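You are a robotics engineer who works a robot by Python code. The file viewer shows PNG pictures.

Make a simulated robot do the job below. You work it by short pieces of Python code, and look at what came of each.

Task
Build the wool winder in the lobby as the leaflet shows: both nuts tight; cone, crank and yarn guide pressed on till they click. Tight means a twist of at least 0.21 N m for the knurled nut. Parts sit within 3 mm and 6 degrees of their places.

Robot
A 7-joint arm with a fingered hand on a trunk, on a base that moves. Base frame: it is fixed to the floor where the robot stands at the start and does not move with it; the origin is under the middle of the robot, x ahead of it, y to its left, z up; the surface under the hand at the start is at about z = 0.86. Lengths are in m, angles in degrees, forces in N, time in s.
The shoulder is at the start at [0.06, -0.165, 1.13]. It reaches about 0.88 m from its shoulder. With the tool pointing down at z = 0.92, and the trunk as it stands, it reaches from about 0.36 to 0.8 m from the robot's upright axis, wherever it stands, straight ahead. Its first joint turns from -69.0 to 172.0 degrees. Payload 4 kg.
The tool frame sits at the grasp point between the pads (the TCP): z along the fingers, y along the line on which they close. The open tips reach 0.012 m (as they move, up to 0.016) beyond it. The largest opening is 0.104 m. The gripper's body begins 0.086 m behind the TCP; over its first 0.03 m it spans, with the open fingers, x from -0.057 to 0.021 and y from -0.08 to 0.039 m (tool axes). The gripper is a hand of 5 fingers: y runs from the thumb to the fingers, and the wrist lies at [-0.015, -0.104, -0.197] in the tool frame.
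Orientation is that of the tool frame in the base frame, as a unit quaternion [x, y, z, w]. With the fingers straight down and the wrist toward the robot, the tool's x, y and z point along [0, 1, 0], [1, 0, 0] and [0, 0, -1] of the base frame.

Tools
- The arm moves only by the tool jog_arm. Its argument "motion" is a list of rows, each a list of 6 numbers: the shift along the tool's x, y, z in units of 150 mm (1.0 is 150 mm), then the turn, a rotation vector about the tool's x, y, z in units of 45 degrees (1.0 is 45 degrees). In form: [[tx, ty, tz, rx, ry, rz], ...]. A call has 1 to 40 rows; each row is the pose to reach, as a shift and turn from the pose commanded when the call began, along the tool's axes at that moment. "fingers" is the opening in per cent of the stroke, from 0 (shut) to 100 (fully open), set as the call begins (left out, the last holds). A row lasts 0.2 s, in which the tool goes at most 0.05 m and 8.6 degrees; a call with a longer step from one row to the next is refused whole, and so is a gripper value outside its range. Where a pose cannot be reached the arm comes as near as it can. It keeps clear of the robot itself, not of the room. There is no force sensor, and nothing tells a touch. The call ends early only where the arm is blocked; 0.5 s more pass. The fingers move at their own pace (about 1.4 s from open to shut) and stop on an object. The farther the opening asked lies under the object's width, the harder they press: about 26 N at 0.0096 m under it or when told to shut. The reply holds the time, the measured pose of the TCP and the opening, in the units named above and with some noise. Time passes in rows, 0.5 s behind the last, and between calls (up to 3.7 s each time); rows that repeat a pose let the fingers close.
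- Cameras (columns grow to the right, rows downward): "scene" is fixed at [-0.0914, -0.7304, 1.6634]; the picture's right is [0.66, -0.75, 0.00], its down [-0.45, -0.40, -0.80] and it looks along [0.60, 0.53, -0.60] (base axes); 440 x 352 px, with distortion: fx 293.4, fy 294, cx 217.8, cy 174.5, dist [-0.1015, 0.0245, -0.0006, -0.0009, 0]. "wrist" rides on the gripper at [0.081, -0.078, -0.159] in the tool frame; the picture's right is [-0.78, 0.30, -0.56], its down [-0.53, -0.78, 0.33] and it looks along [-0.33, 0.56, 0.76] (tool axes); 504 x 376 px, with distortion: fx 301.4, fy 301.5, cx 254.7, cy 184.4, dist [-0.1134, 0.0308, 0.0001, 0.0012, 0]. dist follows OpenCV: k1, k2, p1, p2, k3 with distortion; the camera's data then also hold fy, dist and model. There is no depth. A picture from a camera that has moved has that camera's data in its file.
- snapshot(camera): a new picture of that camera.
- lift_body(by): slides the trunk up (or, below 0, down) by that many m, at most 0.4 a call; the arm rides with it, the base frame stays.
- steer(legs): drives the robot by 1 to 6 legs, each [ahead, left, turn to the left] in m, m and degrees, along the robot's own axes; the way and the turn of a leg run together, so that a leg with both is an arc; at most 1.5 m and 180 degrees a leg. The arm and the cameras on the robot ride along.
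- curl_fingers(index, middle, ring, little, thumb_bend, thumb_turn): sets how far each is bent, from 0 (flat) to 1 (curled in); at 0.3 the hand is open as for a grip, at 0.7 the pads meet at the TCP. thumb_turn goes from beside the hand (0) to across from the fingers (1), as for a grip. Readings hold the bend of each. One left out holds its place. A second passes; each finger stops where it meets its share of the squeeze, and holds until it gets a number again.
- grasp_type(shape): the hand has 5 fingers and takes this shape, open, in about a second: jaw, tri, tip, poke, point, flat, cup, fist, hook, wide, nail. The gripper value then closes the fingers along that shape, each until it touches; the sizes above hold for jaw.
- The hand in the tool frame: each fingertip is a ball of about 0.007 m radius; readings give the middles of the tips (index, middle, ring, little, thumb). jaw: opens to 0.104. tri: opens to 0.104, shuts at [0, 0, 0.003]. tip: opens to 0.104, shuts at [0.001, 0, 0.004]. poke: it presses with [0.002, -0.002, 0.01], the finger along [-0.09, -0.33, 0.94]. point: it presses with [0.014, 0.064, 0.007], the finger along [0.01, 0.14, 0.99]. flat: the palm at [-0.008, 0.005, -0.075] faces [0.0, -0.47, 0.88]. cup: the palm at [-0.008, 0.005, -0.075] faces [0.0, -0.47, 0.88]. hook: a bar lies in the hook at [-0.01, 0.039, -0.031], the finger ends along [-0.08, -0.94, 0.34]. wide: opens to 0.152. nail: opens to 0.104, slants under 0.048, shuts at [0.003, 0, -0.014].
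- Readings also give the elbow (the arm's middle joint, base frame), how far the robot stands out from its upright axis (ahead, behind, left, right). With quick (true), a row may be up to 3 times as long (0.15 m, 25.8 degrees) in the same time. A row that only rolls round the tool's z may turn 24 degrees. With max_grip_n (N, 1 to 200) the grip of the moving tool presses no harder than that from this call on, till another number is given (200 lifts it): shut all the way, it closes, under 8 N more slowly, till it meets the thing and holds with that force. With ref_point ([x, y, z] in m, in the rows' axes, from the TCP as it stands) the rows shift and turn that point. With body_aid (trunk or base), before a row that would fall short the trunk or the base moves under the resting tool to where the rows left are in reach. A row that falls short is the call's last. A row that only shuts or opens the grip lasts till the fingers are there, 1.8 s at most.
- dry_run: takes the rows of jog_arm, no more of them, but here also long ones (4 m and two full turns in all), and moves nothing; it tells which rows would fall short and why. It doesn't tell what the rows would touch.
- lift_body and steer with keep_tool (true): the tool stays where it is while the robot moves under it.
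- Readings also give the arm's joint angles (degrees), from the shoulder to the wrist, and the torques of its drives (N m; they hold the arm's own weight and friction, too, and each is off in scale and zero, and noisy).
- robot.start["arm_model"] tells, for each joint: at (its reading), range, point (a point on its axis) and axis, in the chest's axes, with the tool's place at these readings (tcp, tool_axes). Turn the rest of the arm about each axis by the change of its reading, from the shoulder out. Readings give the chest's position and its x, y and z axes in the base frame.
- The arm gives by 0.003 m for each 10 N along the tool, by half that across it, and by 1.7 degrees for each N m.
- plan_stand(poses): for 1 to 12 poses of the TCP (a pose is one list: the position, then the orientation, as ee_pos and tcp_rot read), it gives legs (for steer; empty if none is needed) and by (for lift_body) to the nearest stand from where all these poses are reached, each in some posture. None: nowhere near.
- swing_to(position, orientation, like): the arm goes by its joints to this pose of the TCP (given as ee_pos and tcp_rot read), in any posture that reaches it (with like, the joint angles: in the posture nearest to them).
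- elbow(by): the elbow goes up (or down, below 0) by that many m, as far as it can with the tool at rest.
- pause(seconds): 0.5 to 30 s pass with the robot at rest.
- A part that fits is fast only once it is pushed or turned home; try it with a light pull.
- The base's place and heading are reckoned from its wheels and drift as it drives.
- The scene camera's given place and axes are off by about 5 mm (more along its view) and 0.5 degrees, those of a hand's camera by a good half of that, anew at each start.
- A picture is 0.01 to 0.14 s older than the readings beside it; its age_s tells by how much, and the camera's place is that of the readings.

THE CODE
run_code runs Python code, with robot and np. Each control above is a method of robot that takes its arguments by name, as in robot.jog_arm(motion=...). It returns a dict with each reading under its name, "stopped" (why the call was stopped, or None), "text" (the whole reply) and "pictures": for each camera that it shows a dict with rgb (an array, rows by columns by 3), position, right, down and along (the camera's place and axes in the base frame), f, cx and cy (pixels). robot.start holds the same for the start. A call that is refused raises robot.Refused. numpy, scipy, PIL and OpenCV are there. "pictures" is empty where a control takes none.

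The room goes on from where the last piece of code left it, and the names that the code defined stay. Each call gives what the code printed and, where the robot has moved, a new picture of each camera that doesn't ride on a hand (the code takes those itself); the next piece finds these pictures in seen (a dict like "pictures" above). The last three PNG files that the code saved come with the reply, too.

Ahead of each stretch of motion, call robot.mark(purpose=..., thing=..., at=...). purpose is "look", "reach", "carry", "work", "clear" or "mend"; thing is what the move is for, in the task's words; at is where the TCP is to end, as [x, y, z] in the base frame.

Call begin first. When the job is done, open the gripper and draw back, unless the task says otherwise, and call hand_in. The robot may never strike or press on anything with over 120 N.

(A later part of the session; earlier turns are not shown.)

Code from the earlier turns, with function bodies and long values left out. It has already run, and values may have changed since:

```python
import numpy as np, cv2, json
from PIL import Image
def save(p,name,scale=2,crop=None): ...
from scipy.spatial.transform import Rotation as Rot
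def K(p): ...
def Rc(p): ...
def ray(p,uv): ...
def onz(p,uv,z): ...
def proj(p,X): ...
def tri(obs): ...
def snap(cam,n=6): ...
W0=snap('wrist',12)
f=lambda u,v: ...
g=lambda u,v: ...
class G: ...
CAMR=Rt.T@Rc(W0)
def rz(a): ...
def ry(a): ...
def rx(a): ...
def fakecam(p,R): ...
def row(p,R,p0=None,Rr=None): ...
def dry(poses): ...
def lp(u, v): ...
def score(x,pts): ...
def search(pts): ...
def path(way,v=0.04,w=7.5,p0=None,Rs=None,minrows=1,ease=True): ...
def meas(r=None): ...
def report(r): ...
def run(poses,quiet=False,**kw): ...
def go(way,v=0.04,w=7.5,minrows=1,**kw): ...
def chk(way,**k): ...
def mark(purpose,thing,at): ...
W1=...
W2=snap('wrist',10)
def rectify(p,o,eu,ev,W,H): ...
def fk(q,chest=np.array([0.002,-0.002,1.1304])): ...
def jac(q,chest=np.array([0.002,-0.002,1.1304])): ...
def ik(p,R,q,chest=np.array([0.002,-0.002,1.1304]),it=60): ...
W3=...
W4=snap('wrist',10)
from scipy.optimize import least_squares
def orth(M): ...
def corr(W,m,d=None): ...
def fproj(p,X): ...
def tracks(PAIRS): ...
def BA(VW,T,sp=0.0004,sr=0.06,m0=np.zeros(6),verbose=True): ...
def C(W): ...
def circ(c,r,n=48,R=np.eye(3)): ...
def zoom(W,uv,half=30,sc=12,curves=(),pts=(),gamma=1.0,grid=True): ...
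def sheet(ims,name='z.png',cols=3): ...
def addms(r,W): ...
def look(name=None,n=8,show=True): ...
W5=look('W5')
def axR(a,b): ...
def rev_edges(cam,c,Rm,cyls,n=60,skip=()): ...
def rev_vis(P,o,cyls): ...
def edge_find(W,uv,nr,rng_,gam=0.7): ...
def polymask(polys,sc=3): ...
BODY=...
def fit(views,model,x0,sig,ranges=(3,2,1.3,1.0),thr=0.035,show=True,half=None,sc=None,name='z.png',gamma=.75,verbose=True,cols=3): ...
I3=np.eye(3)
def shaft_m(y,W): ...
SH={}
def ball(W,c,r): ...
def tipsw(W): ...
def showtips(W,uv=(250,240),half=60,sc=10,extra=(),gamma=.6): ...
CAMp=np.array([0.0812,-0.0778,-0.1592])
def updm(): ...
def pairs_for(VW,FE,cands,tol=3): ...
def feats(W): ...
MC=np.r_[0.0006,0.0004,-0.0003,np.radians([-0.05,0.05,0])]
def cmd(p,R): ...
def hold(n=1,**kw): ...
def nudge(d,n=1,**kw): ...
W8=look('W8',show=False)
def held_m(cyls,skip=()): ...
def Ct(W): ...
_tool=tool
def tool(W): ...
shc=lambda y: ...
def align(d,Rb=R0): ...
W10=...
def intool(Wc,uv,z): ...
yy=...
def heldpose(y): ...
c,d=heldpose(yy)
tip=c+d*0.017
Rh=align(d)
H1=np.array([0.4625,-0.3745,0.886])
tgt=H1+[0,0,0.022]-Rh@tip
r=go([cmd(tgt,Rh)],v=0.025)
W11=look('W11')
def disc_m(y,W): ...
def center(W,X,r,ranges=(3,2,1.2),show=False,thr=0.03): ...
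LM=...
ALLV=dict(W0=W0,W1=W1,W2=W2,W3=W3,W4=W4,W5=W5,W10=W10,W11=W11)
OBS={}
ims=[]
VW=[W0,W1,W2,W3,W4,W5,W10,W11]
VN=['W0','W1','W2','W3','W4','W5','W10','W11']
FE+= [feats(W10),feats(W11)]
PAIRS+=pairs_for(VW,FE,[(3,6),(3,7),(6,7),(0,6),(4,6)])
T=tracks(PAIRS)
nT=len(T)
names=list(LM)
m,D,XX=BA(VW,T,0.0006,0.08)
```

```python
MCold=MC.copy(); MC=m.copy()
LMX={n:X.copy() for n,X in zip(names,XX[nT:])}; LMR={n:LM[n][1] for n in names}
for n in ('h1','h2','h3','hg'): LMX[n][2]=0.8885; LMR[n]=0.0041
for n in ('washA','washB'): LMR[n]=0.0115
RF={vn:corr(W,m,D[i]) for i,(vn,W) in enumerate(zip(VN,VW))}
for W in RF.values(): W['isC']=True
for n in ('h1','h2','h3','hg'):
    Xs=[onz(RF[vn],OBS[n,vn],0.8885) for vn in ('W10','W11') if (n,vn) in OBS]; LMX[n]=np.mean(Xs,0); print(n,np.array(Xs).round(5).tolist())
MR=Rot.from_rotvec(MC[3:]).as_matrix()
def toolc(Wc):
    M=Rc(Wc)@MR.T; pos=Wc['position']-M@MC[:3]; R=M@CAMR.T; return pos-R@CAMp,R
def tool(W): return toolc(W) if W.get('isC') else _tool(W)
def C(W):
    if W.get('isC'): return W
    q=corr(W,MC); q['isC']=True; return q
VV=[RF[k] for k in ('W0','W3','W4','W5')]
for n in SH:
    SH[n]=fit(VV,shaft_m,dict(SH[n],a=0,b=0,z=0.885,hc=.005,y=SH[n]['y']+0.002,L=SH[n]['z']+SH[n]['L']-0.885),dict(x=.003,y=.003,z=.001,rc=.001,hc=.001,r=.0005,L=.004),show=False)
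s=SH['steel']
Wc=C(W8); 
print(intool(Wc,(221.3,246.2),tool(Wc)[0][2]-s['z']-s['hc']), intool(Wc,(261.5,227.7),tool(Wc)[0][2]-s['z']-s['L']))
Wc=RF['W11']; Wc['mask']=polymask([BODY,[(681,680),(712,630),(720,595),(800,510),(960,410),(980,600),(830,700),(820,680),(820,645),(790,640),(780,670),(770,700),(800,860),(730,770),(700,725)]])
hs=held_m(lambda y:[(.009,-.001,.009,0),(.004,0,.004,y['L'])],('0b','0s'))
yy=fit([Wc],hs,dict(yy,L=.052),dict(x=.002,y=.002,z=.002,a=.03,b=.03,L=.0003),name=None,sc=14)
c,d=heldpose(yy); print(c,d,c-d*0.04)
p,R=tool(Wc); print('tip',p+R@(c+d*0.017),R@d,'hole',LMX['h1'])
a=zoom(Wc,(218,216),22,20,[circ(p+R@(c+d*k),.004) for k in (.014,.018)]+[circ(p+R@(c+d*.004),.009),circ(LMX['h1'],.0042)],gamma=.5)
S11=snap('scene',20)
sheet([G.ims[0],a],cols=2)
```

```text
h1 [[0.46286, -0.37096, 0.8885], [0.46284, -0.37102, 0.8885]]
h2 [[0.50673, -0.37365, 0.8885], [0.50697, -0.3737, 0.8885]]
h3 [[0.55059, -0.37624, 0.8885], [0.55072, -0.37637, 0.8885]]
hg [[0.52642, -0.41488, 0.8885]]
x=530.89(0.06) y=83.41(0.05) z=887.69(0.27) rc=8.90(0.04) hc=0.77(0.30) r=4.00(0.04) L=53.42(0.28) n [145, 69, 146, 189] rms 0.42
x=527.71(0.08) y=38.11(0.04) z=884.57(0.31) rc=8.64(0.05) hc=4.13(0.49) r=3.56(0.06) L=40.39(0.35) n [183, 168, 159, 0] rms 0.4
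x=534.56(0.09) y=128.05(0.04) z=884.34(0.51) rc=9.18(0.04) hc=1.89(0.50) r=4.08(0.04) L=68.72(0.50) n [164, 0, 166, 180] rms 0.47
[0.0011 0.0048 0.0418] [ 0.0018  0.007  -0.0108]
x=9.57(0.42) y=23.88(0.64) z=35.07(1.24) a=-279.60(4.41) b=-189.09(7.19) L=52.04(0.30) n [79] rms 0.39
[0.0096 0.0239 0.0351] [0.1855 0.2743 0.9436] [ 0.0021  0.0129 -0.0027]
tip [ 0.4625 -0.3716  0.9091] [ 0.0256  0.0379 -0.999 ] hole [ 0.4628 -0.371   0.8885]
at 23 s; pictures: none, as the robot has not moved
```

View /workdir/runs/start0/z.png

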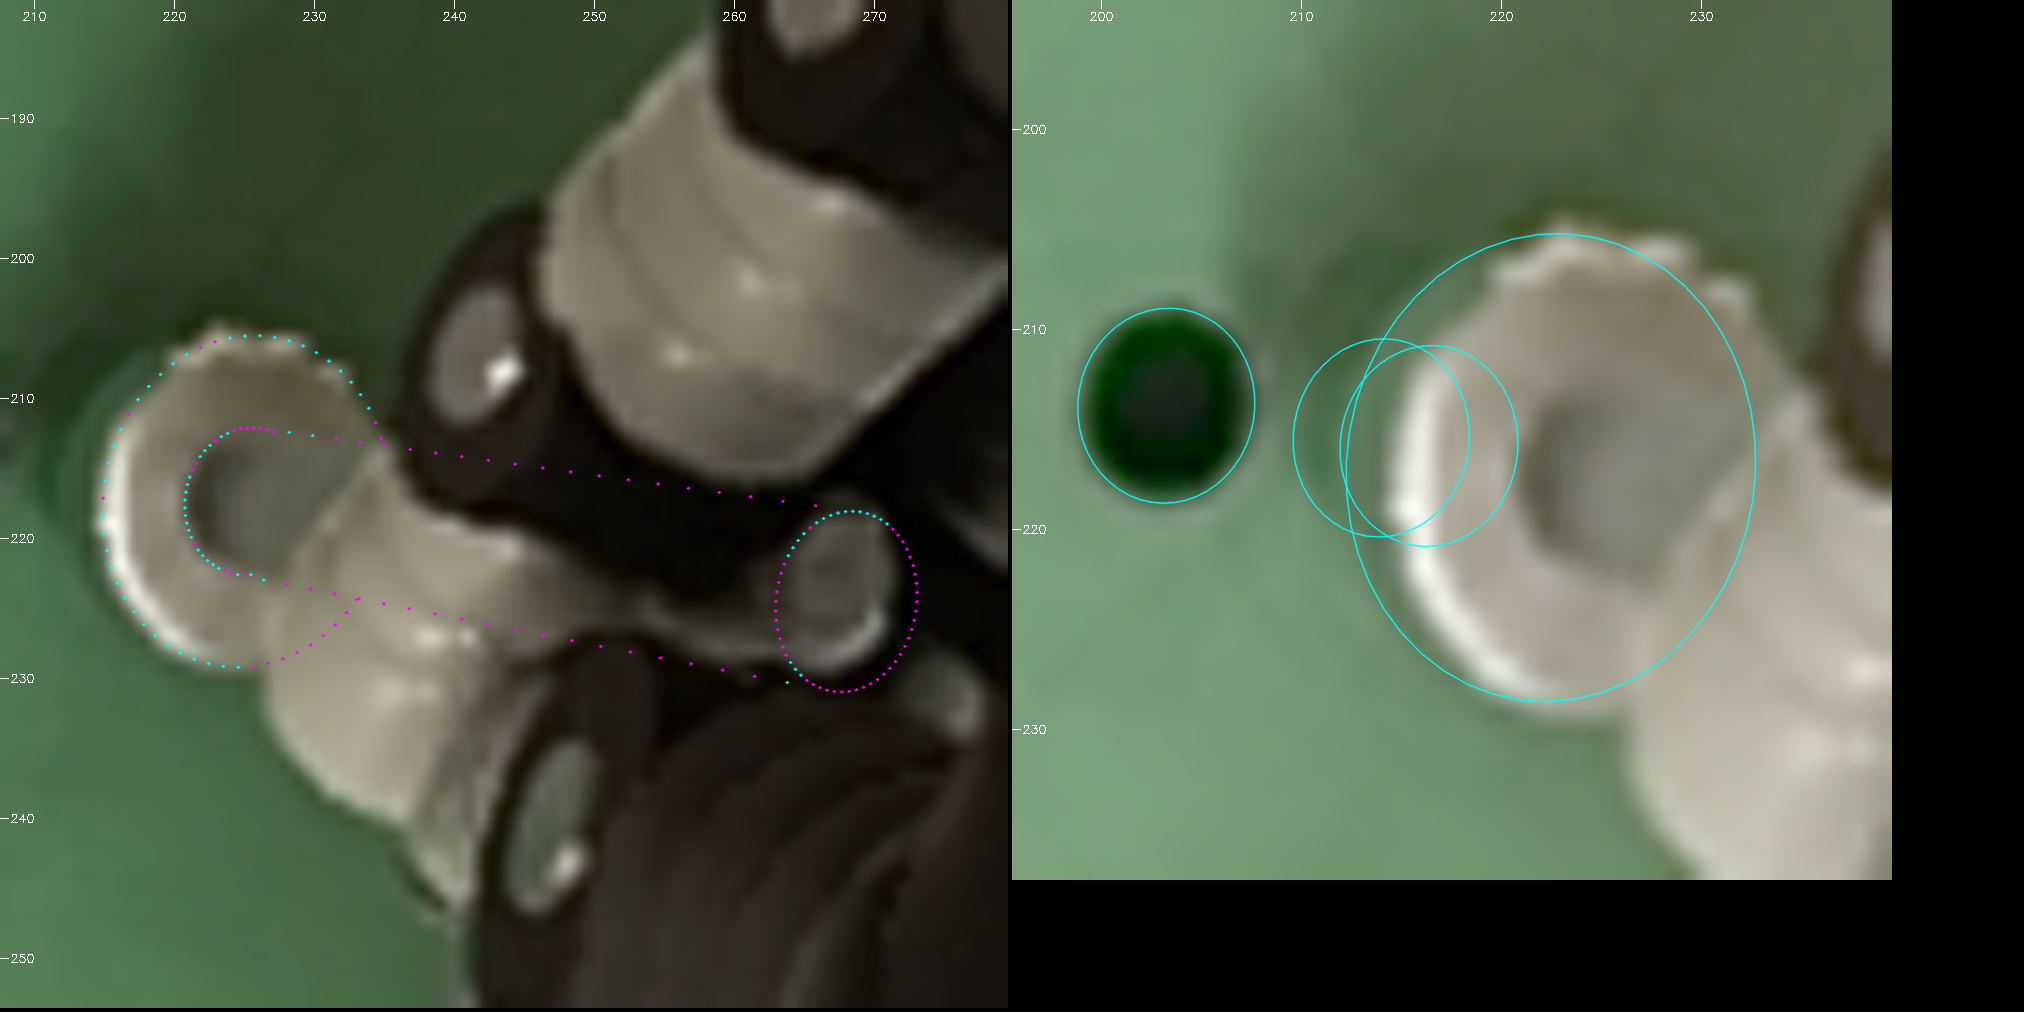

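```python
def sheet(ims,name='z.png',cols=3):
    h=max(i.shape[0] for i in ims); w=max(i.shape[1] for i in ims); rows=(len(ims)+cols-1)//cols
    out=np.zeros((rows*(h+4),min(cols,len(ims))*(w+4),3),np.uint8)
    for k,i in enumerate(ims): out[k//cols*(h+4):k//cols*(h+4)+i.shape[0],k%cols*(w+4):k%cols*(w+4)+i.shape[1]]=i
    m_=max(out.shape[:2])
    if m_>1900: out=cv2.resize(out,None,fx=1900/m_,fy=1900/m_,interpolation=cv2.INTER_AREA)
    Image.fromarray(out).save(name)
def rodpose(Wc,uc,ut,L,xf=0.0017,zf=-0.003):
    def rs(z):
        c=intool(Wc,uc,z[0]);t=intool(Wc,ut,z[1]); q=t+(c-t)*(zf-t[2])/(c[2]-t[2])
        return [np.linalg.norm(c-t)-L,q[0]-xf]
    z=least_squares(rs,[.037,-.012],xtol=1e-12,gtol=1e-15).x; c=intool(Wc,uc,z[0]);t=intool(Wc,ut,z[1]); return c,(c-t)/L
c,d=rodpose(Wc,(225.0,217.4),(266.3,222.4),.0525); print(c,d)
p,R=tool(Wc); print('tip',p+R@(c+d*0.017),R@d,'hole',LMX['h1'])
def refine(W,names,sp=0.0006,sr=0.08,verbose=True,show=False):
    Wc=C(W); Xs=[];us=[];ims=[]
    for n in names:
        uv=fproj(Wc,LMX[n])[0]
        if not(10<uv[0]<494 and 10<uv[1]<366): continue
        if W.get('mask') is not None and cv2.dilate(W['mask'],np.ones((5,5),np.uint8))[int(uv[1]),int(uv[0])]: continue
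        u,y=center(Wc,LMX[n],LMR[n],show=show); Xs.append(LMX[n]);us.append(u)
        if show and G.ims: ims.append(cv2.resize(G.ims[0],(230,230)))
    if not Xs: print('no marks'); return Wc
    Xs=np.array(Xs);us=np.array(us); sv=np.r_[[sp]*3,[np.radians(sr)]*3]
    def rs(z):
        e=(fproj(corr(W,MC,z*sv),Xs)-us)/0.15; n2=(e**2).sum(1,keepdims=True)+1e-9
        return np.r_[z,(e*np.sqrt(np.log1p(n2/4)/(n2/4))).ravel()]
    z=least_squares(rs,np.zeros(6)).x; q=corr(W,MC,z*sv); q['isC']=True
    if verbose: print('refine',len(Xs),'d',(z*sv*np.r_[[1e3]*3,[57.3]*3]).round(2),'res',(fproj(q,Xs)-us).round(1).tolist())
    G.lmims=ims
    return q
def aim(Wc,pt_tool,target,Rnew=None):
    """command that brings the tool point to target, from the measured pose"""
    p,R=tool(Wc); Rn=R if Rnew is None else Rnew
    pn=np.array(target)-Rn@pt_tool
    return (G.p+(pn-p), Rn@R.T@G.R)
Rn=align(d); print(np.degrees(Rot.from_matrix(Rn@R.T).as_rotvec()))
tip=c+d*0.017
pc=aim(Wc,tip,LMX['h1']+[0,0,0.004],Rn); print(pc[0]-G.p)
r=go([pc],v=0.008)
W12=look('W12',show=False); W12['mask']=W10['mask']
Wc=refine(W12,['h2','h3','hg','washA','washB','nutB'])
p,R=tool(Wc); print('tip',p+R@tip-LMX['h1'],R@d)
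a=zoom(Wc,(238,218),38,18,[circ(p+R@(c+d*k),.004) for k in (.017,-.0525)]+[circ(p+R@c,.009),(circ(LMX['h1'],.0042),(255,0,255))],gamma=.6)
sheet([a])
```

```text
[0.0086 0.0253 0.0383] [0.1588 0.262  0.9519]
tip [ 0.4629 -0.3736  0.9058] [ 0.0121  0.0105 -0.9999] hole [ 0.4628 -0.371   0.8885]
[-0.604   0.6948  0.0788]
[ 0.0007  0.0032 -0.0131]
t 23.6 stop None pos [ 0.4496 -0.3726  0.9538] err mm [-0.1  1.2  0.7] rot [-0.1  0.1 -0.1] gap 0.0002 q [109.0, 81.9, -121.4, 114.5, 66.5, -64.7, 36.1]
tool [ 0.448  -0.3721  0.9548] off mm [-1.69  1.72  1.71] rot [-0.23  0.1  -0.13]
refine 5 d [ 0.76 -0.33 -0.43 -0.03 -0.06  0.12] res [[-0.1, -0.1], [0.0, -0.0], [0.1, 0.2], [0.1, -0.1], [-0.0, -0.0]]
tip [0.0003 0.0002 0.0045] [-0.0051 -0.0033 -1.    ]
at 24 s; pictures: scene, z.png
```

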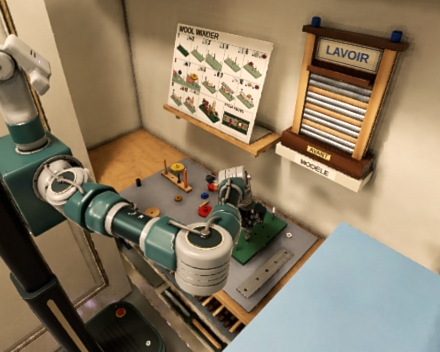

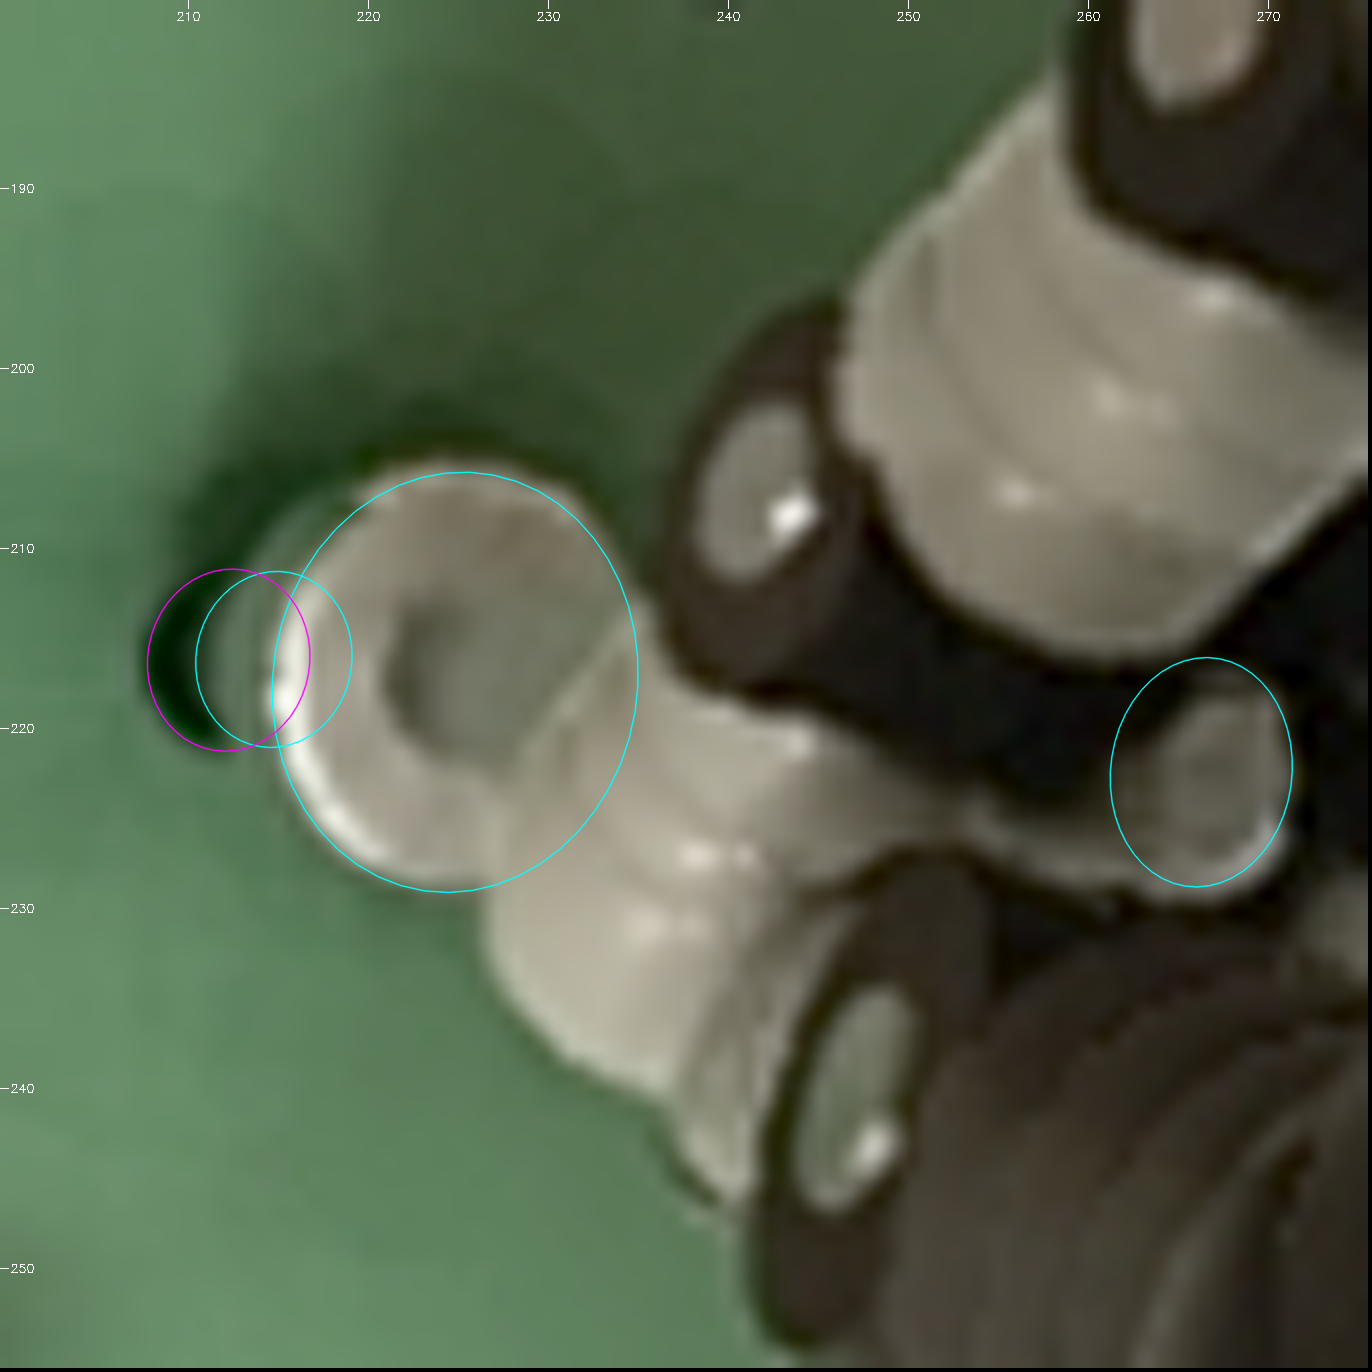

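```python
r=nudge((-0.0005,-0.0002,-0.010),n=4)
W13=look('W13',show=False); W13['mask']=W10['mask']
Wc=refine(W13,['h2','h3','hg','washA','washB','nutB'])
p,R=tool(Wc); print('tip',p+R@tip-LMX['h1'],R@d, r['fingertips'],r['joint torques'],W12['r']['joint torques'])
a=zoom(Wc,(238,218),38,18,[circ(p+R@(c+d*k),.004) for k in (.017,-.0525)]+[circ(p+R@c,.009),(circ(LMX['h1'],.0042),(255,0,255))],gamma=.6)
sheet([a])
```

```text
t 24.8 stop None pos [ 0.4491 -0.3731  0.9451] err mm [-0.1  0.9  2. ] rot [-0.1  0.1 -0.1] gap 0.0002 q [107.7, 81.6, -121.8, 114.1, 65.5, -63.2, 36.8]
tool [ 0.4484 -0.3735  0.9449] off mm [-0.86  0.51  1.81] rot [-0.17  0.07 -0.09]
refine 5 d [ 0.46  0.29 -0.19  0.01 -0.02  0.09] res [[0.1, -0.2], [-0.1, 0.1], [0.1, 0.0], [-0.1, 0.0], [-0.0, -0.1]]
tip [ 0.0001 -0.0004 -0.0053] [-0.0052 -0.0014 -1.    ] [[0.0087, 0.0044, 0.0025], [-0.009, 0.0032, 0.0017], [-0.0247, -0.0049, -0.0663], [-0.0373, -0.0051, -0.0705], [0.0, 0.0019, 0.0002]] [9.06, -4.11, 6.69, 0.54, -0.3, 0.31, 0.08] [9.5, -3.81, 7.11, 0.78, -0.47, 0.32, 0.09]
at 25 s; pictures: scene, z.png
```

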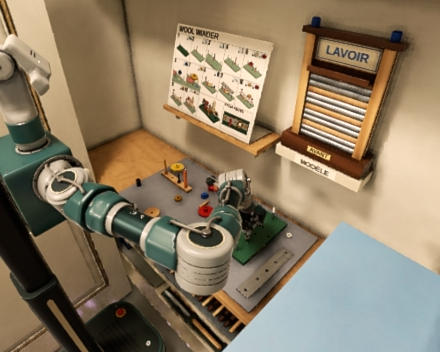

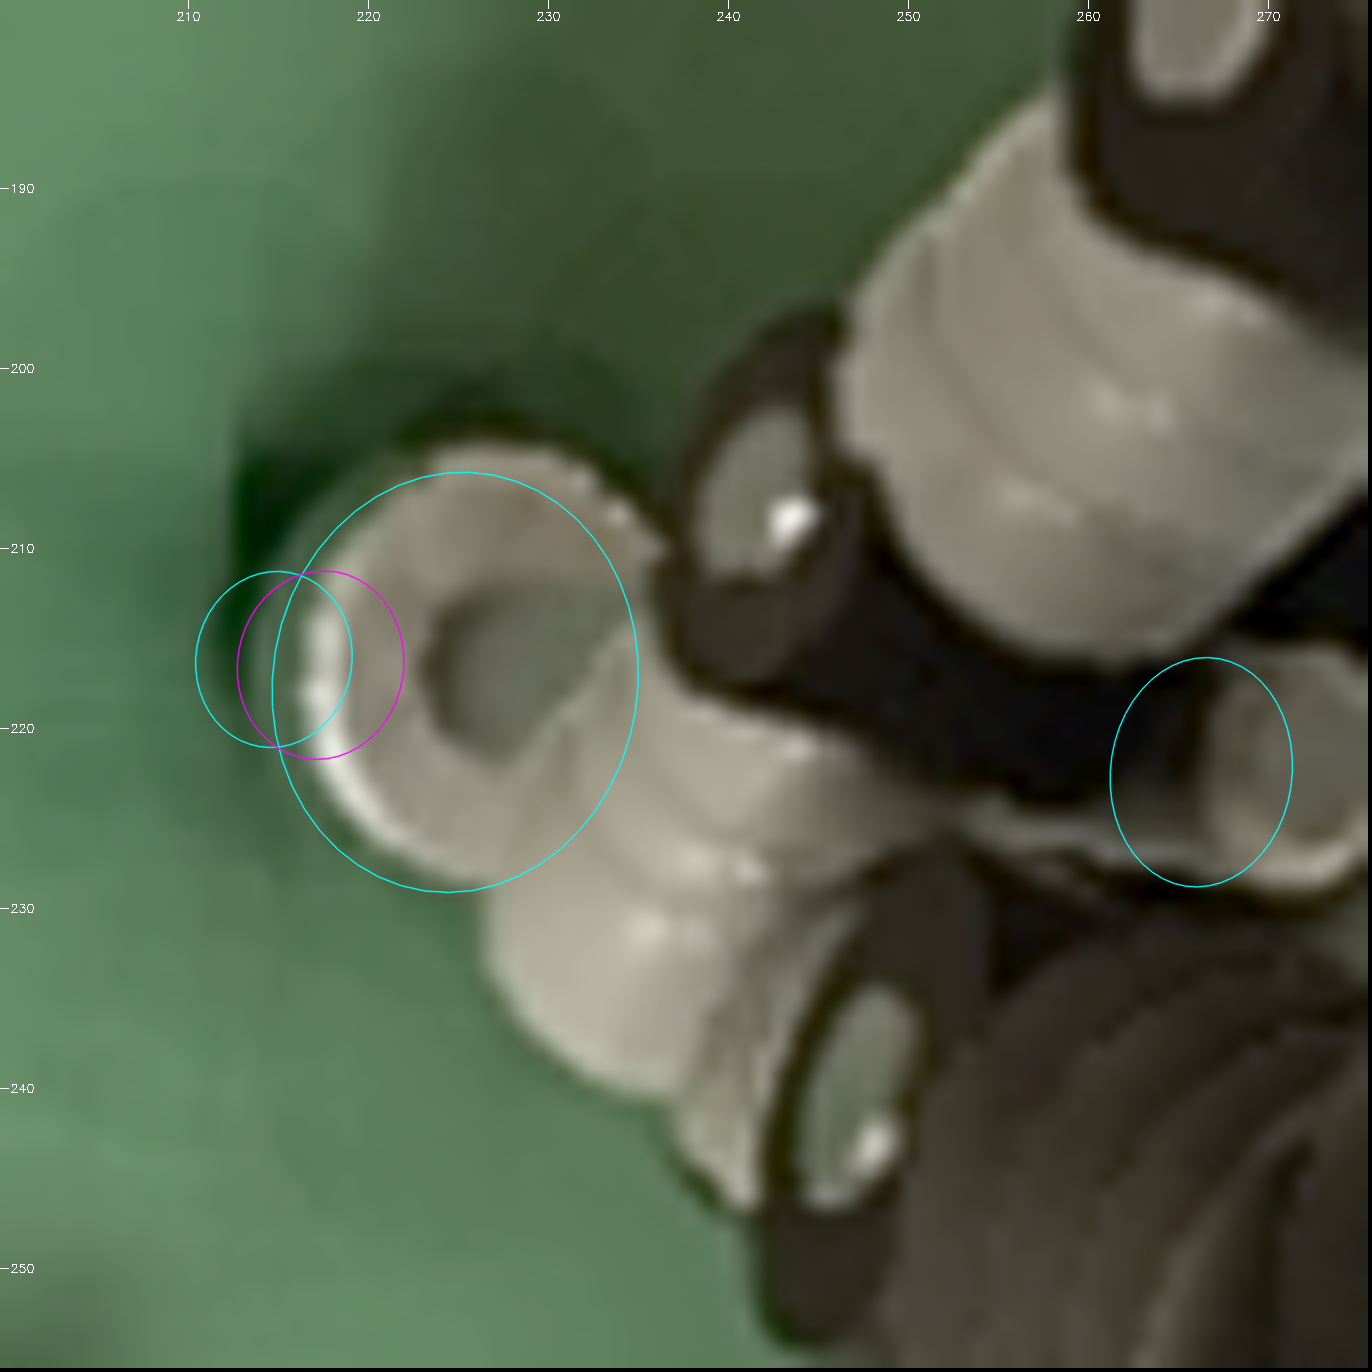

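```python
sheet([zoom(Wc,(226,216),18,25,gamma=.6),zoom(Wc,(271,222),18,25,gamma=.6)])
Wc['mask']=polymask([BODY,[(681,680),(712,630),(720,595),(800,510),(960,410),(980,600),(860,700),(840,680),(840,640),(800,640),(785,670),(770,700),(800,860),(730,770),(700,725)]])
def ellc(Wc,uv,r,z,d,ranges=(2,1.2)):
    p,R=tool(Wc); X=p+R@intool(Wc,uv,z); Rm=align(R@d*[1,1,1]*-1,I3).T
    mod=lambda y,W:[((y['x'],y['y'],X[2]),Rm,[(y['r'],-1e-6,y['r'],0)],('0b','0s'))]
    y=fit([Wc],mod,dict(x=X[0],y=X[1],r=r),dict(x=.002,y=.002,r=.0002),ranges=ranges,show=False,verbose=False)
    return fproj(Wc,np.array([y['x'],y['y'],X[2]]))[0]
uc=ellc(Wc,(227.3,216.3),.009,.034,d); ut=ellc(Wc,(271.7,222),.004,-.017,d); print(uc,ut)
for xf in (.0012,.0017,.0022):
    c2,d2=rodpose(Wc,uc,ut,.0525,xf); cw=p+R@c2; dw=R@d2
    print(c2,d2,'collar h',cw[2]-.8885,'tip',(cw+dw*(cw[2]-.8885)-LMX['h1'])*1e3,dw)
```

```text
[227.1748 216.4102] [271.7905 222.0656]
[0.0087 0.025  0.0343] [0.1911 0.2535 0.9483] collar h 0.015561514680928146 tip [0.7288 0.9069 0.0089] [-0.0131  0.0312 -0.9994]
[0.009  0.0246 0.0336] [0.1884 0.2548 0.9485] collar h 0.01626494743162732 tip [0.5693 1.2551 0.0078] [-0.0119  0.0285 -0.9995]
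[0.0092 0.0243 0.033 ] [0.1857 0.2561 0.9487] collar h 0.016974442915412946 tip [0.4101 1.6024 0.0066] [-0.0106  0.0258 -0.9996]
at 25 s; pictures: z.png
```

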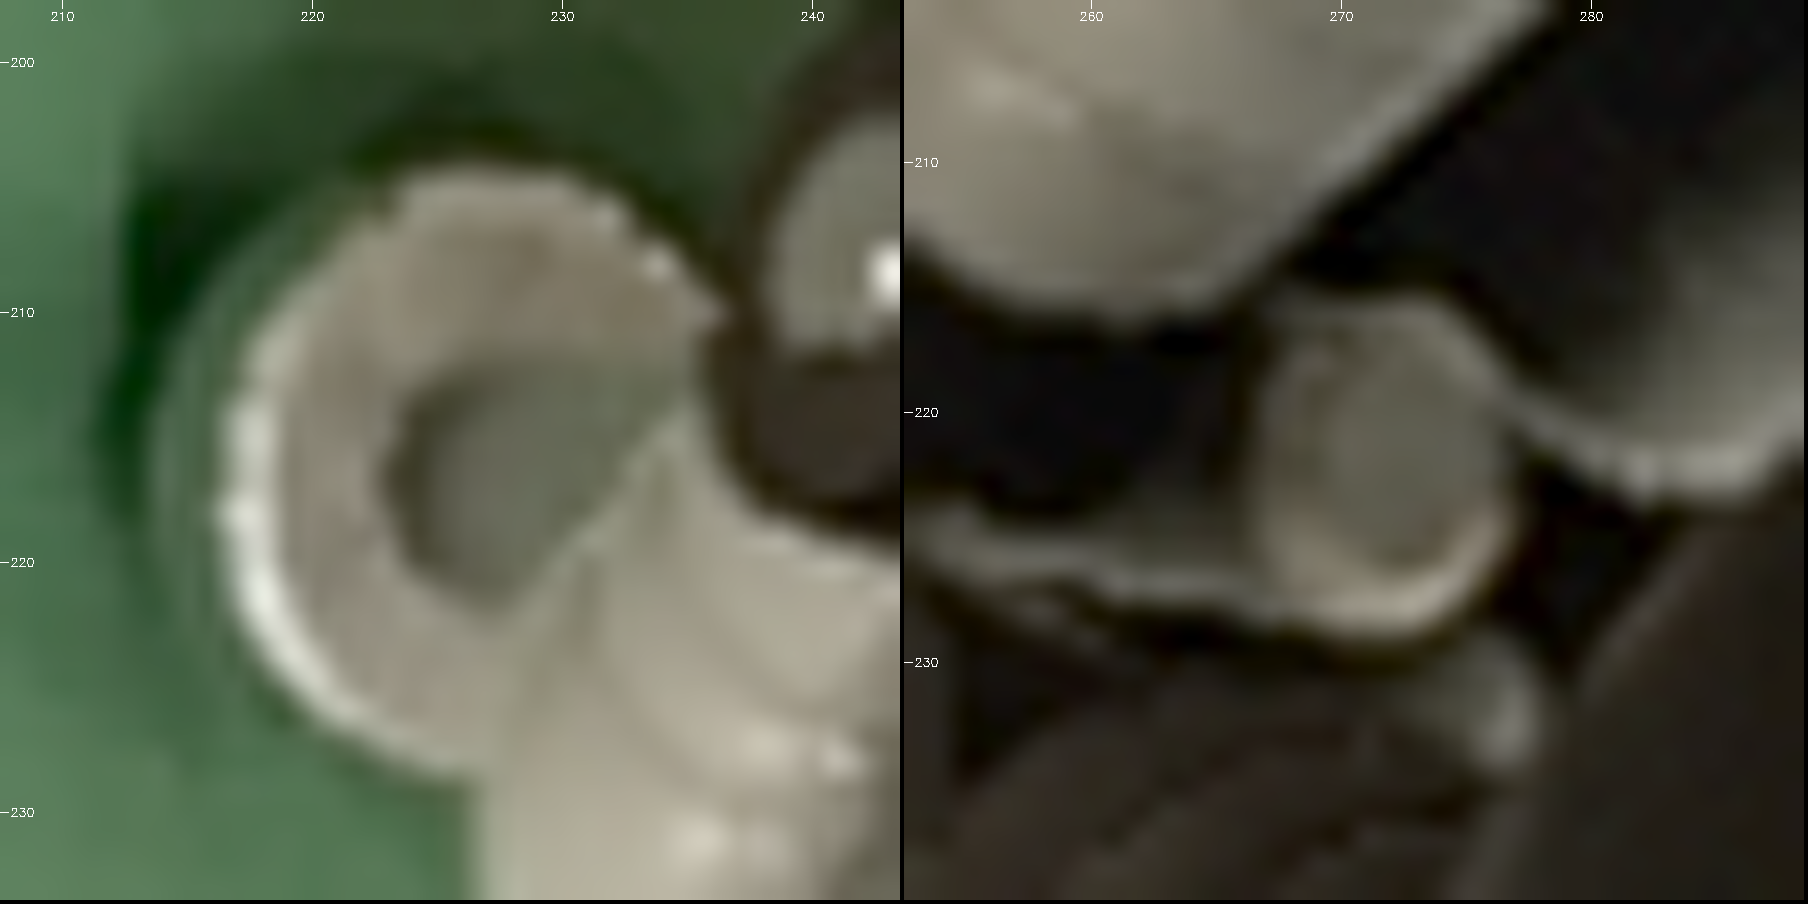

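```python
c,d=rodpose(Wc,uc,ut,.0525,.0016); tip=c+d*.016
RODMASK=Wc['mask']
def rodcheck(name,hole='h1',marks=('h2','h3','hg','washA','washB','nutB'),L=.0525,xf=.0016):
    global c,d,uc,ut,Wc,tip
    W=look(name,show=False); W['mask']=W10['mask']
    Wc=refine(W,marks); Wc['mask']=RODMASK; p,R=tool(Wc)
    uc=ellc(Wc,uc,.009,c[2],d,(3,2,1.2)); ut=ellc(Wc,ut,.004,c[2]-L*d[2],d,(3,2,1.2))
    c,d=rodpose(Wc,uc,ut,L,xf); tip=c+d*.016
    print('uc',uc,'ut',ut,'c',c,'tip-hole mm',(p+R@tip-LMX[hole])*1e3,'dir',R@d)
    sheet([zoom(Wc,(242,218),42,16,[circ(p+R@(c+d*k),.004) for k in (.016,-L)]+[circ(p+R@c,.009),(circ(LMX[hole],.0042),(255,0,255))],gamma=.6)])
r=run([(G.p+[0,0,0.002],G.R),(G.p+[-0.0006,-0.0012,0.002],G.R)])
rodcheck('W14')
```

```text
t 25.5 stop None pos [ 0.4472 -0.3737  0.9468] err mm [-1.4  1.5  1.7] rot [-0.1 -0.2 -0.1] gap 0.0002 q [107.9, 82.0, -121.5, 114.5, 65.6, -63.7, 36.5]
tool [ 0.4474 -0.3734  0.9471] off mm [-1.23  1.77  1.97] rot [-0.11 -0.05  0.07]
refine 5 d [ 0.22  0.08  0.15  0.   -0.01  0.01] res [[0.2, 0.0], [-0.1, 0.0], [0.1, -0.0], [-0.2, -0.0], [0.0, -0.0]]
uc [226.1689 214.6615] ut [271.3779 222.6457] c [0.0102 0.0256 0.0339] tip-hole mm [0.4192 2.6807 2.1337] dir [ 0.0096  0.0596 -0.9982]
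at 26 s; pictures: scene, z.png
```

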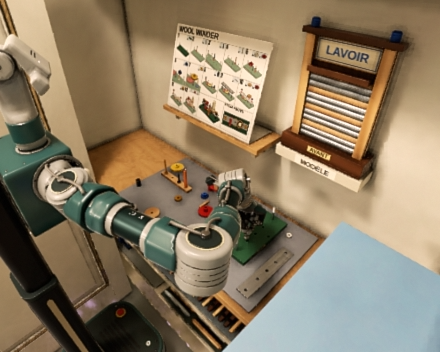

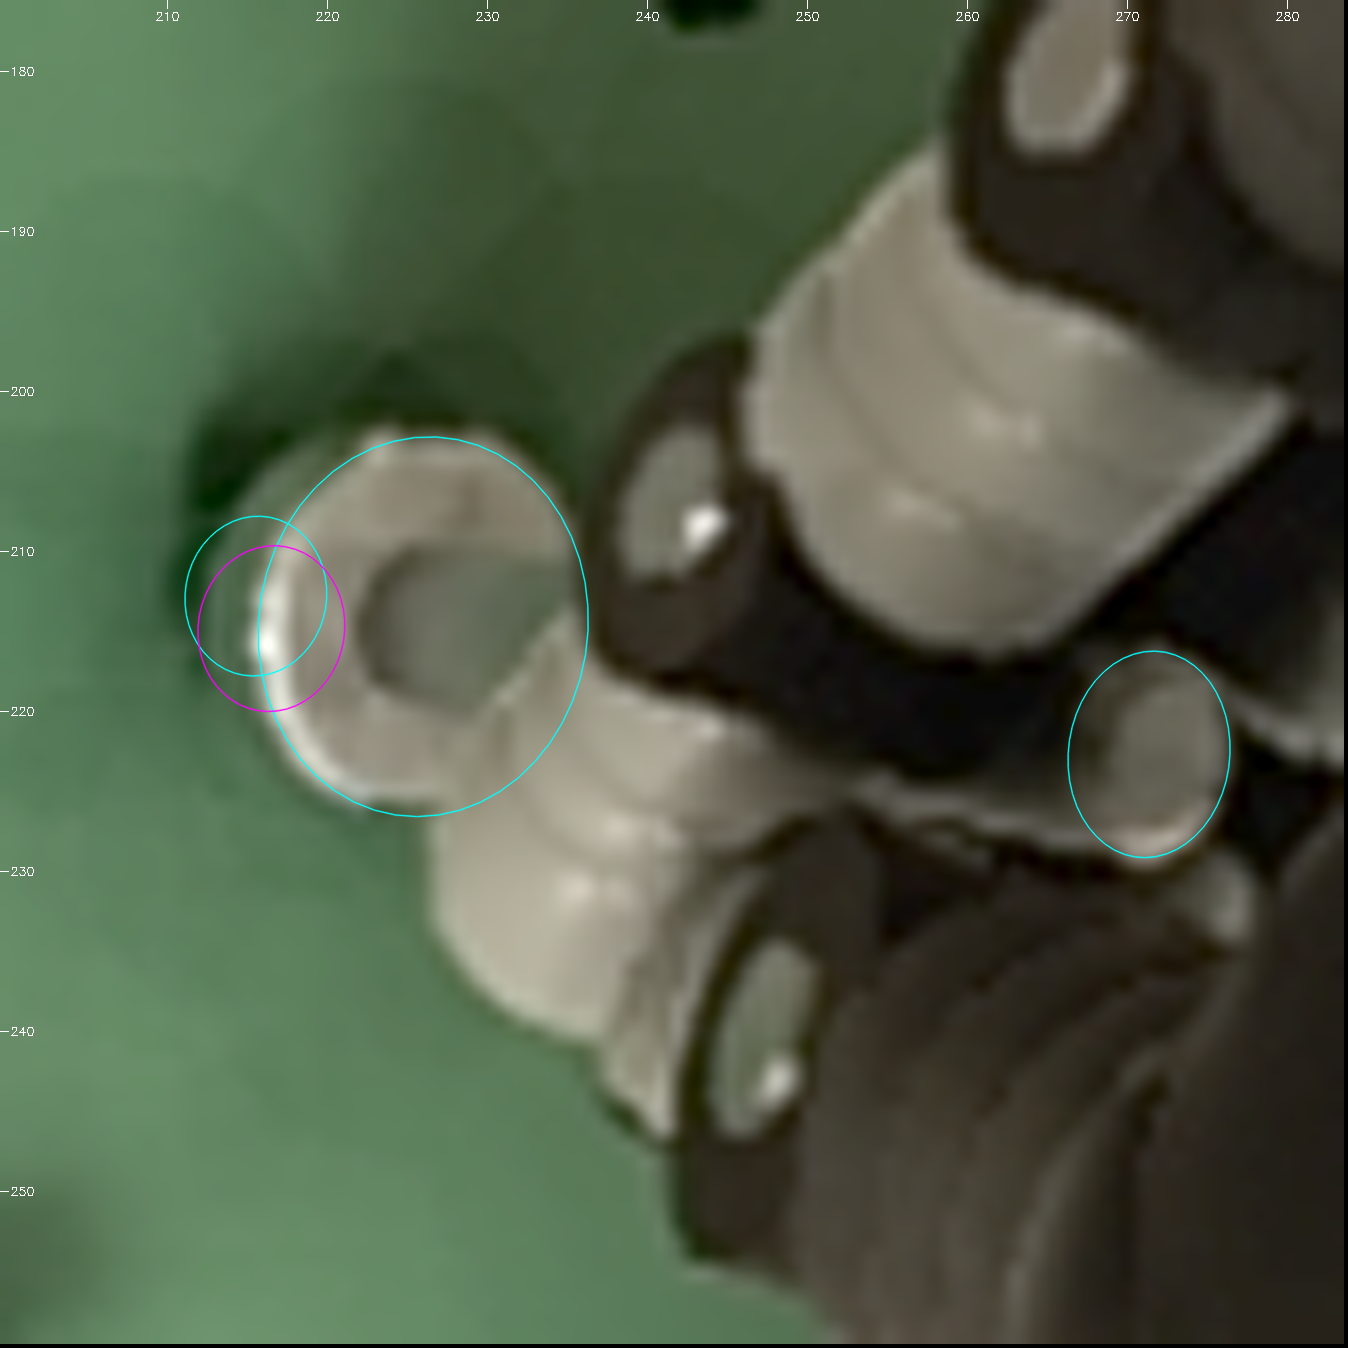

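```python
p,R=tool(Wc); Rn=align(d,R); 
def upright(R,d):
    v=R@d; ax=np.cross(v,[0,0,-1.]); s_=np.linalg.norm(ax); return Rot.from_rotvec(ax/max(s_,1e-9)*np.arcsin(s_)).as_matrix()@R
Rn=upright(R,d)
pc=aim(Wc,tip,LMX['h1']+[-0.0002,-0.0002,0.002],Rn); print(pc[0]-G.p)
r=go([pc],minrows=2)
rodcheck('W15')
```

```text
[-0.0001  0.0005  0.0002]
t 26.3 stop None pos [ 0.4471 -0.3737  0.9464] err mm [-1.5  1.   1. ] rot [ 0.1 -0.  -0.1] gap 0.0002 q [107.5, 80.4, -121.7, 115.3, 62.7, -66.2, 38.8]
tool [ 0.4475 -0.3726  0.9462] off mm [-1.05  2.07  0.83] rot [-0.1   0.06  0.05]
refine 5 d [ 0.06 -0.42  0.77 -0.02 -0.04 -0.01] res [[-0.0, -0.0], [-0.0, 0.1], [-0.0, 0.0], [0.1, 0.1], [-0.0, -0.2]]
uc [226.1622 213.4213] ut [271.335  222.9727] c [0.0107 0.0264 0.0337] tip-hole mm [0.8916 0.1994 1.4568] dir [ 0.0169  0.0123 -0.9998]
at 26 s; pictures: scene, z.png
```

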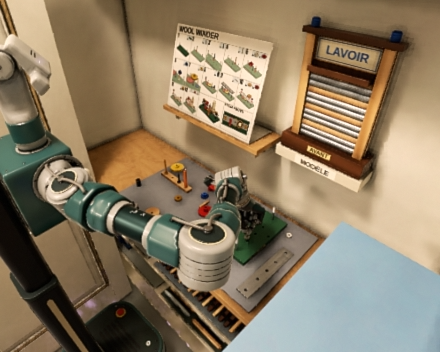

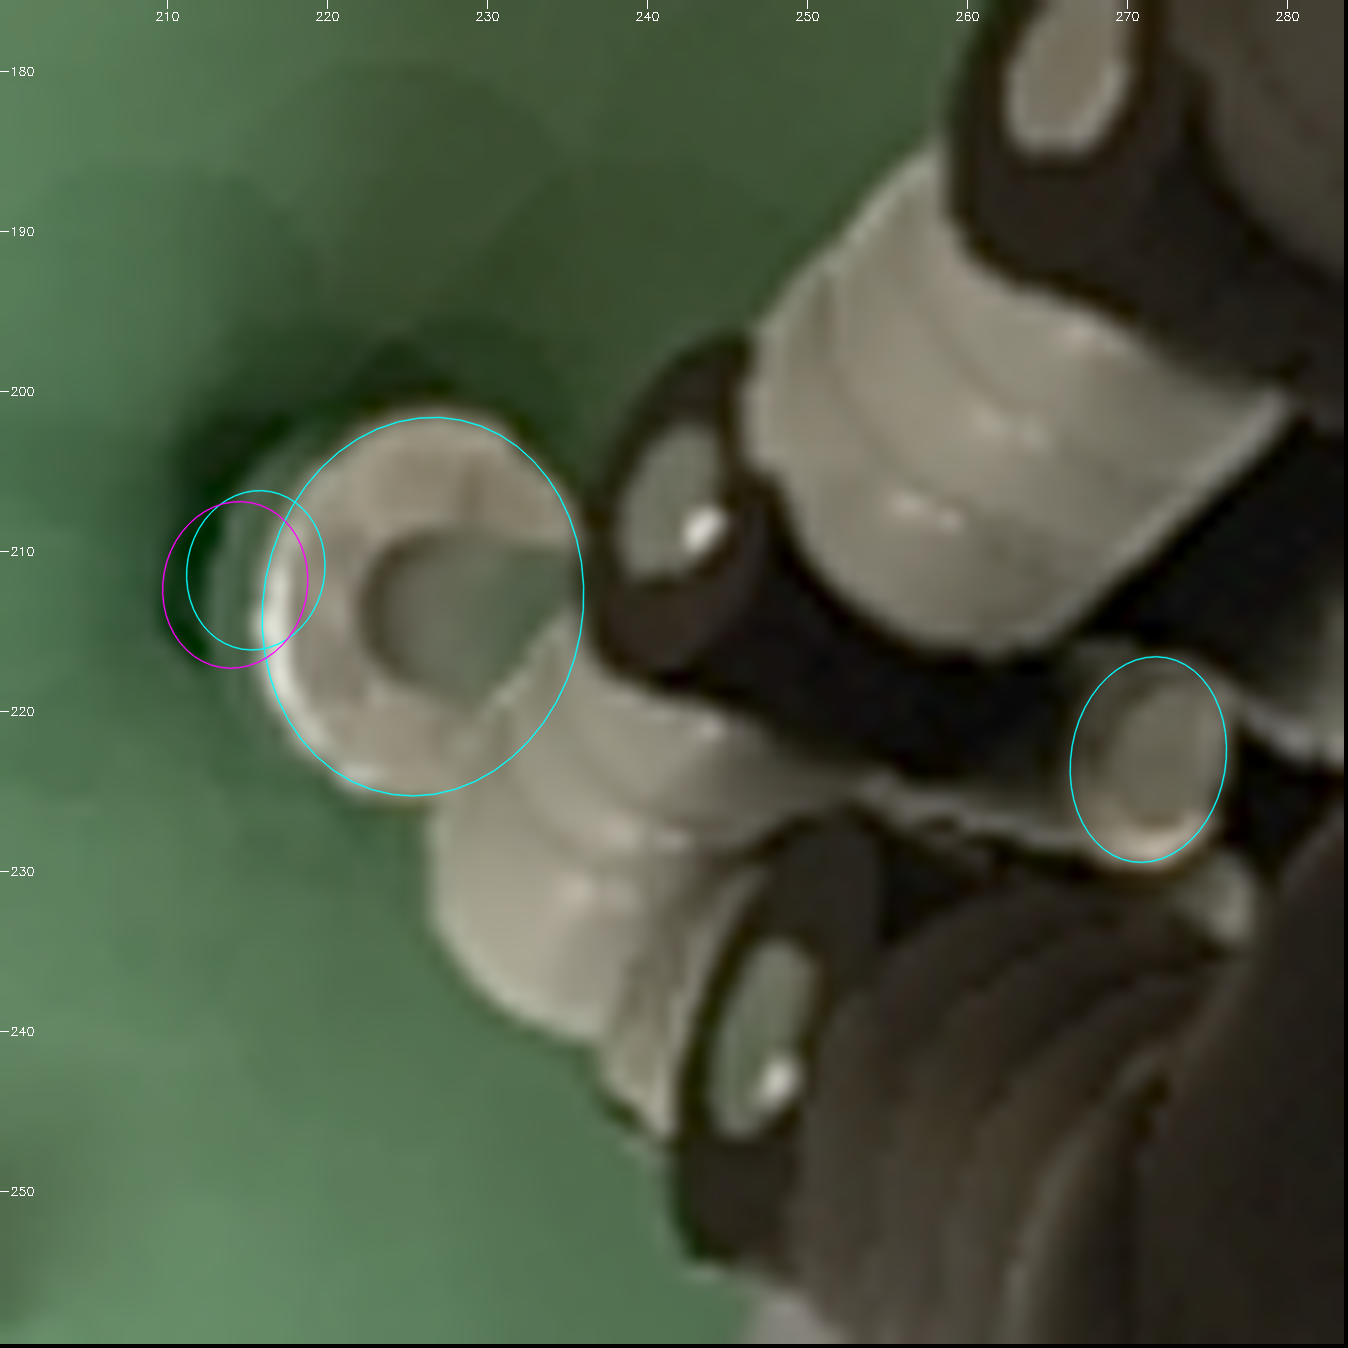

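```python
r=run([(G.p+[-0.0013,-0.0004,0],G.R),(G.p+[-0.0014,-0.0005,-0.003],G.R),(G.p+[-0.0014,-0.0005,-0.006],G.R)])
rodcheck('W16')
```

```text
t 27.3 stop None pos [ 0.447  -0.3754  0.9417] err mm [-0.2 -0.2  2.3] rot [ 0.1 -0.  -0.1] gap 0.0002 q [106.8, 80.5, -121.9, 115.2, 62.1, -65.4, 39.2]
tool [ 0.4467 -0.3738  0.9416] off mm [-0.45  1.35  2.27] rot [-0.15 -0.02  0.05]
refine 4 d [ 0.02  0.07  0.28  0.02  0.01 -0.02] res [[0.1, -0.0], [-0.1, 0.1], [-0.0, 0.0], [0.1, -0.1]]
uc [227.8506 214.3047] ut [271.9477 222.7936] c [0.0094 0.0261 0.033 ] tip-hole mm [-0.0829 -2.0209 -2.7654] dir [ 0.0168 -0.0166 -0.9997]
at 27 s; pictures: scene, z.png
```

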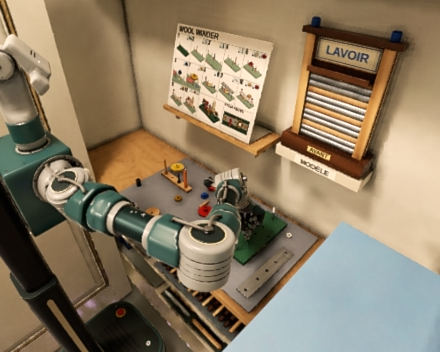

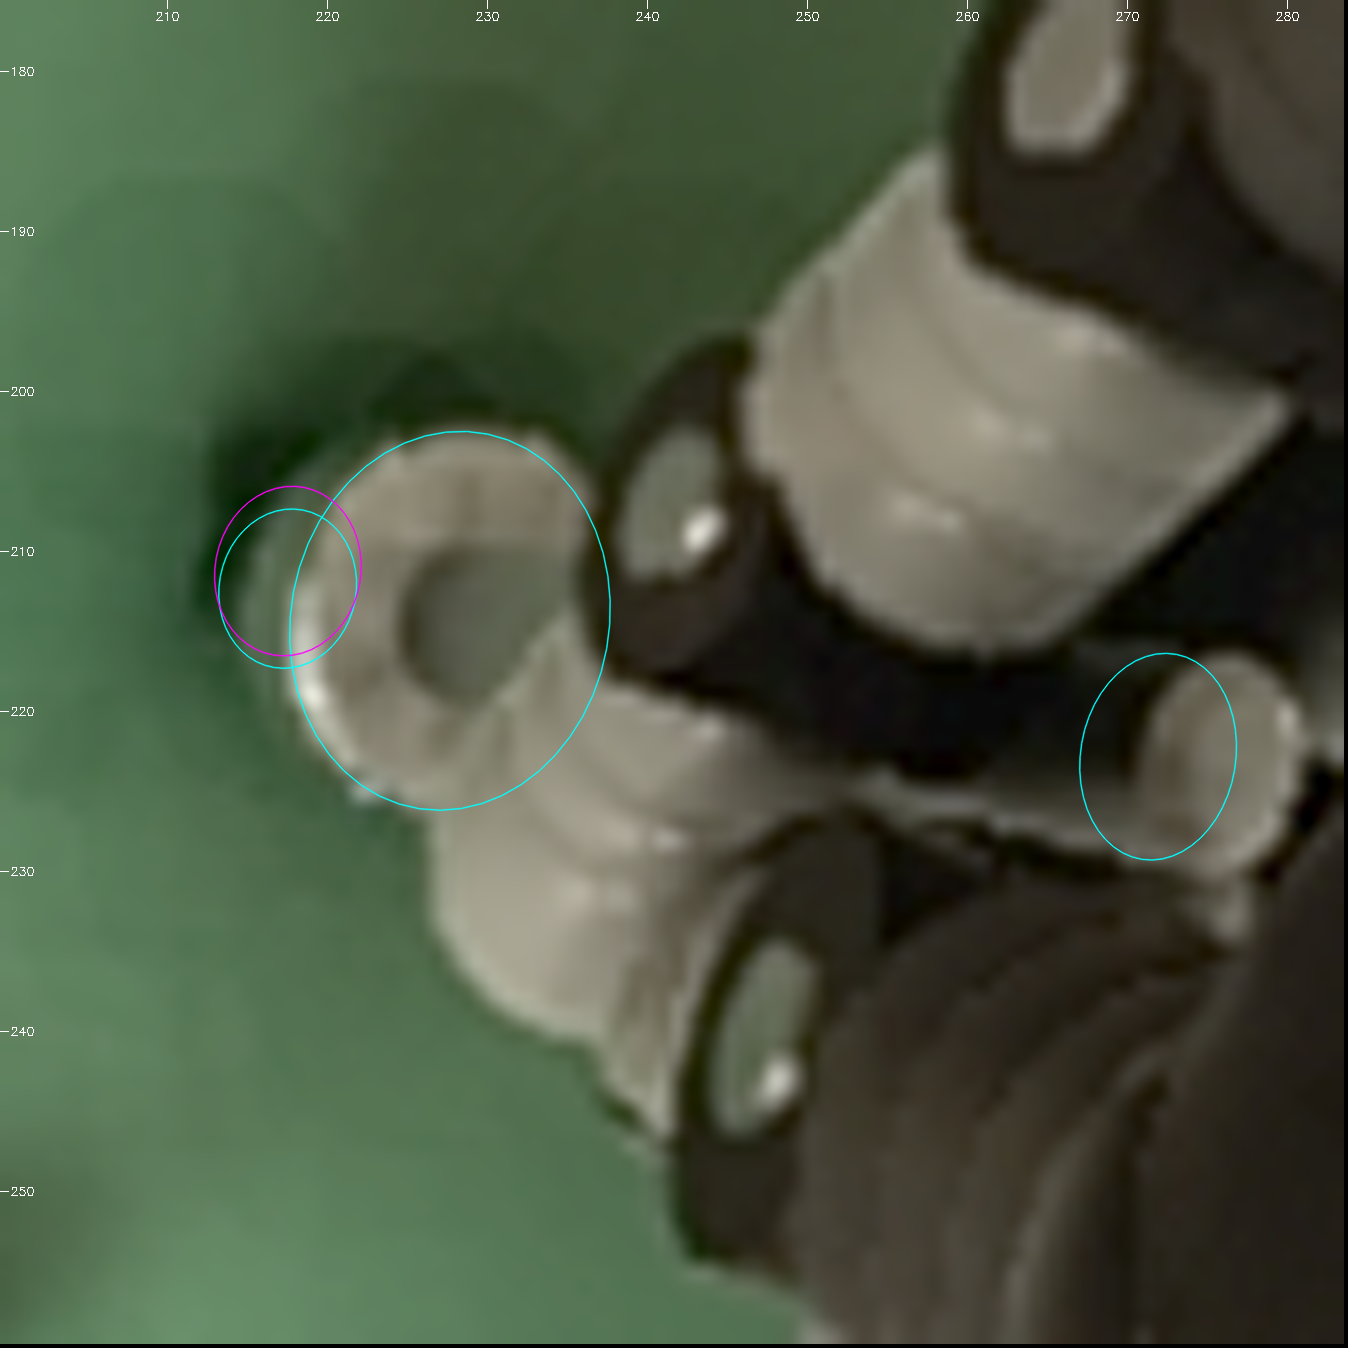

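```python
RODMASK=polymask([BODY,[(681,680),(712,630),(720,595),(800,510),(960,410),(980,600),(880,700),(855,680),(855,640),(810,640),(795,670),(780,700),(800,860),(730,770),(700,725)]])
Wc['mask']=RODMASK; p,R=tool(Wc)
ut=ellc(Wc,(275.8,223.4),.004,-.019,d); print(uc,ut)
for xf in (.0012,.0017,.0022):
    c2,d2=rodpose(Wc,uc,ut,.0525,xf); cw=p+R@c2; dw=R@d2
    print(c2,d2,'collar h',cw[2]-.8885,'tip',(cw+dw*(cw[2]-.8885)-LMX['h1'])*1e3,dw)
S16=snap('scene',20)
W13c=refine(W13,['h2','h3','hg','washA','washB','nutB'])
sheet([zoom(Wc,(222,213),16,25,[(circ(LMX['h1'],.0042),(255,0,255))],gamma=.5),zoom(W13c,(222,213),16,25,[(circ(LMX['h1'],.0042),(255,0,255))],gamma=.5),zoom(Wc,(222,213),16,25,gamma=.5),zoom(S16,(252,230),20,20,gamma=.6)],cols=2)
```

```text
[227.8506 214.3047] [275.8343 223.3739]
[0.0102 0.0249 0.0308] [0.2477 0.2681 0.931 ] collar h 0.015472371084025327 tip [-0.9754  0.0662  0.0073] [-0.004   0.0305 -0.9995]
[0.0104 0.0246 0.0302] [0.2449 0.2693 0.9314] collar h 0.016090224730384572 tip [-1.1139  0.4101  0.0062] [-0.0028  0.0276 -0.9996]
[0.0107 0.0243 0.0296] [0.242  0.2706 0.9318] collar h 0.016713433379577758 tip [-1.2522  0.7535  0.0051] [-0.0017  0.0247 -0.9997]
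refine 5 d [ 0.46  0.29 -0.19  0.01 -0.02  0.09] res [[0.1, -0.2], [-0.1, 0.1], [0.1, 0.0], [-0.1, 0.0], [-0.0, -0.1]]
at 27 s; pictures: z.png
```

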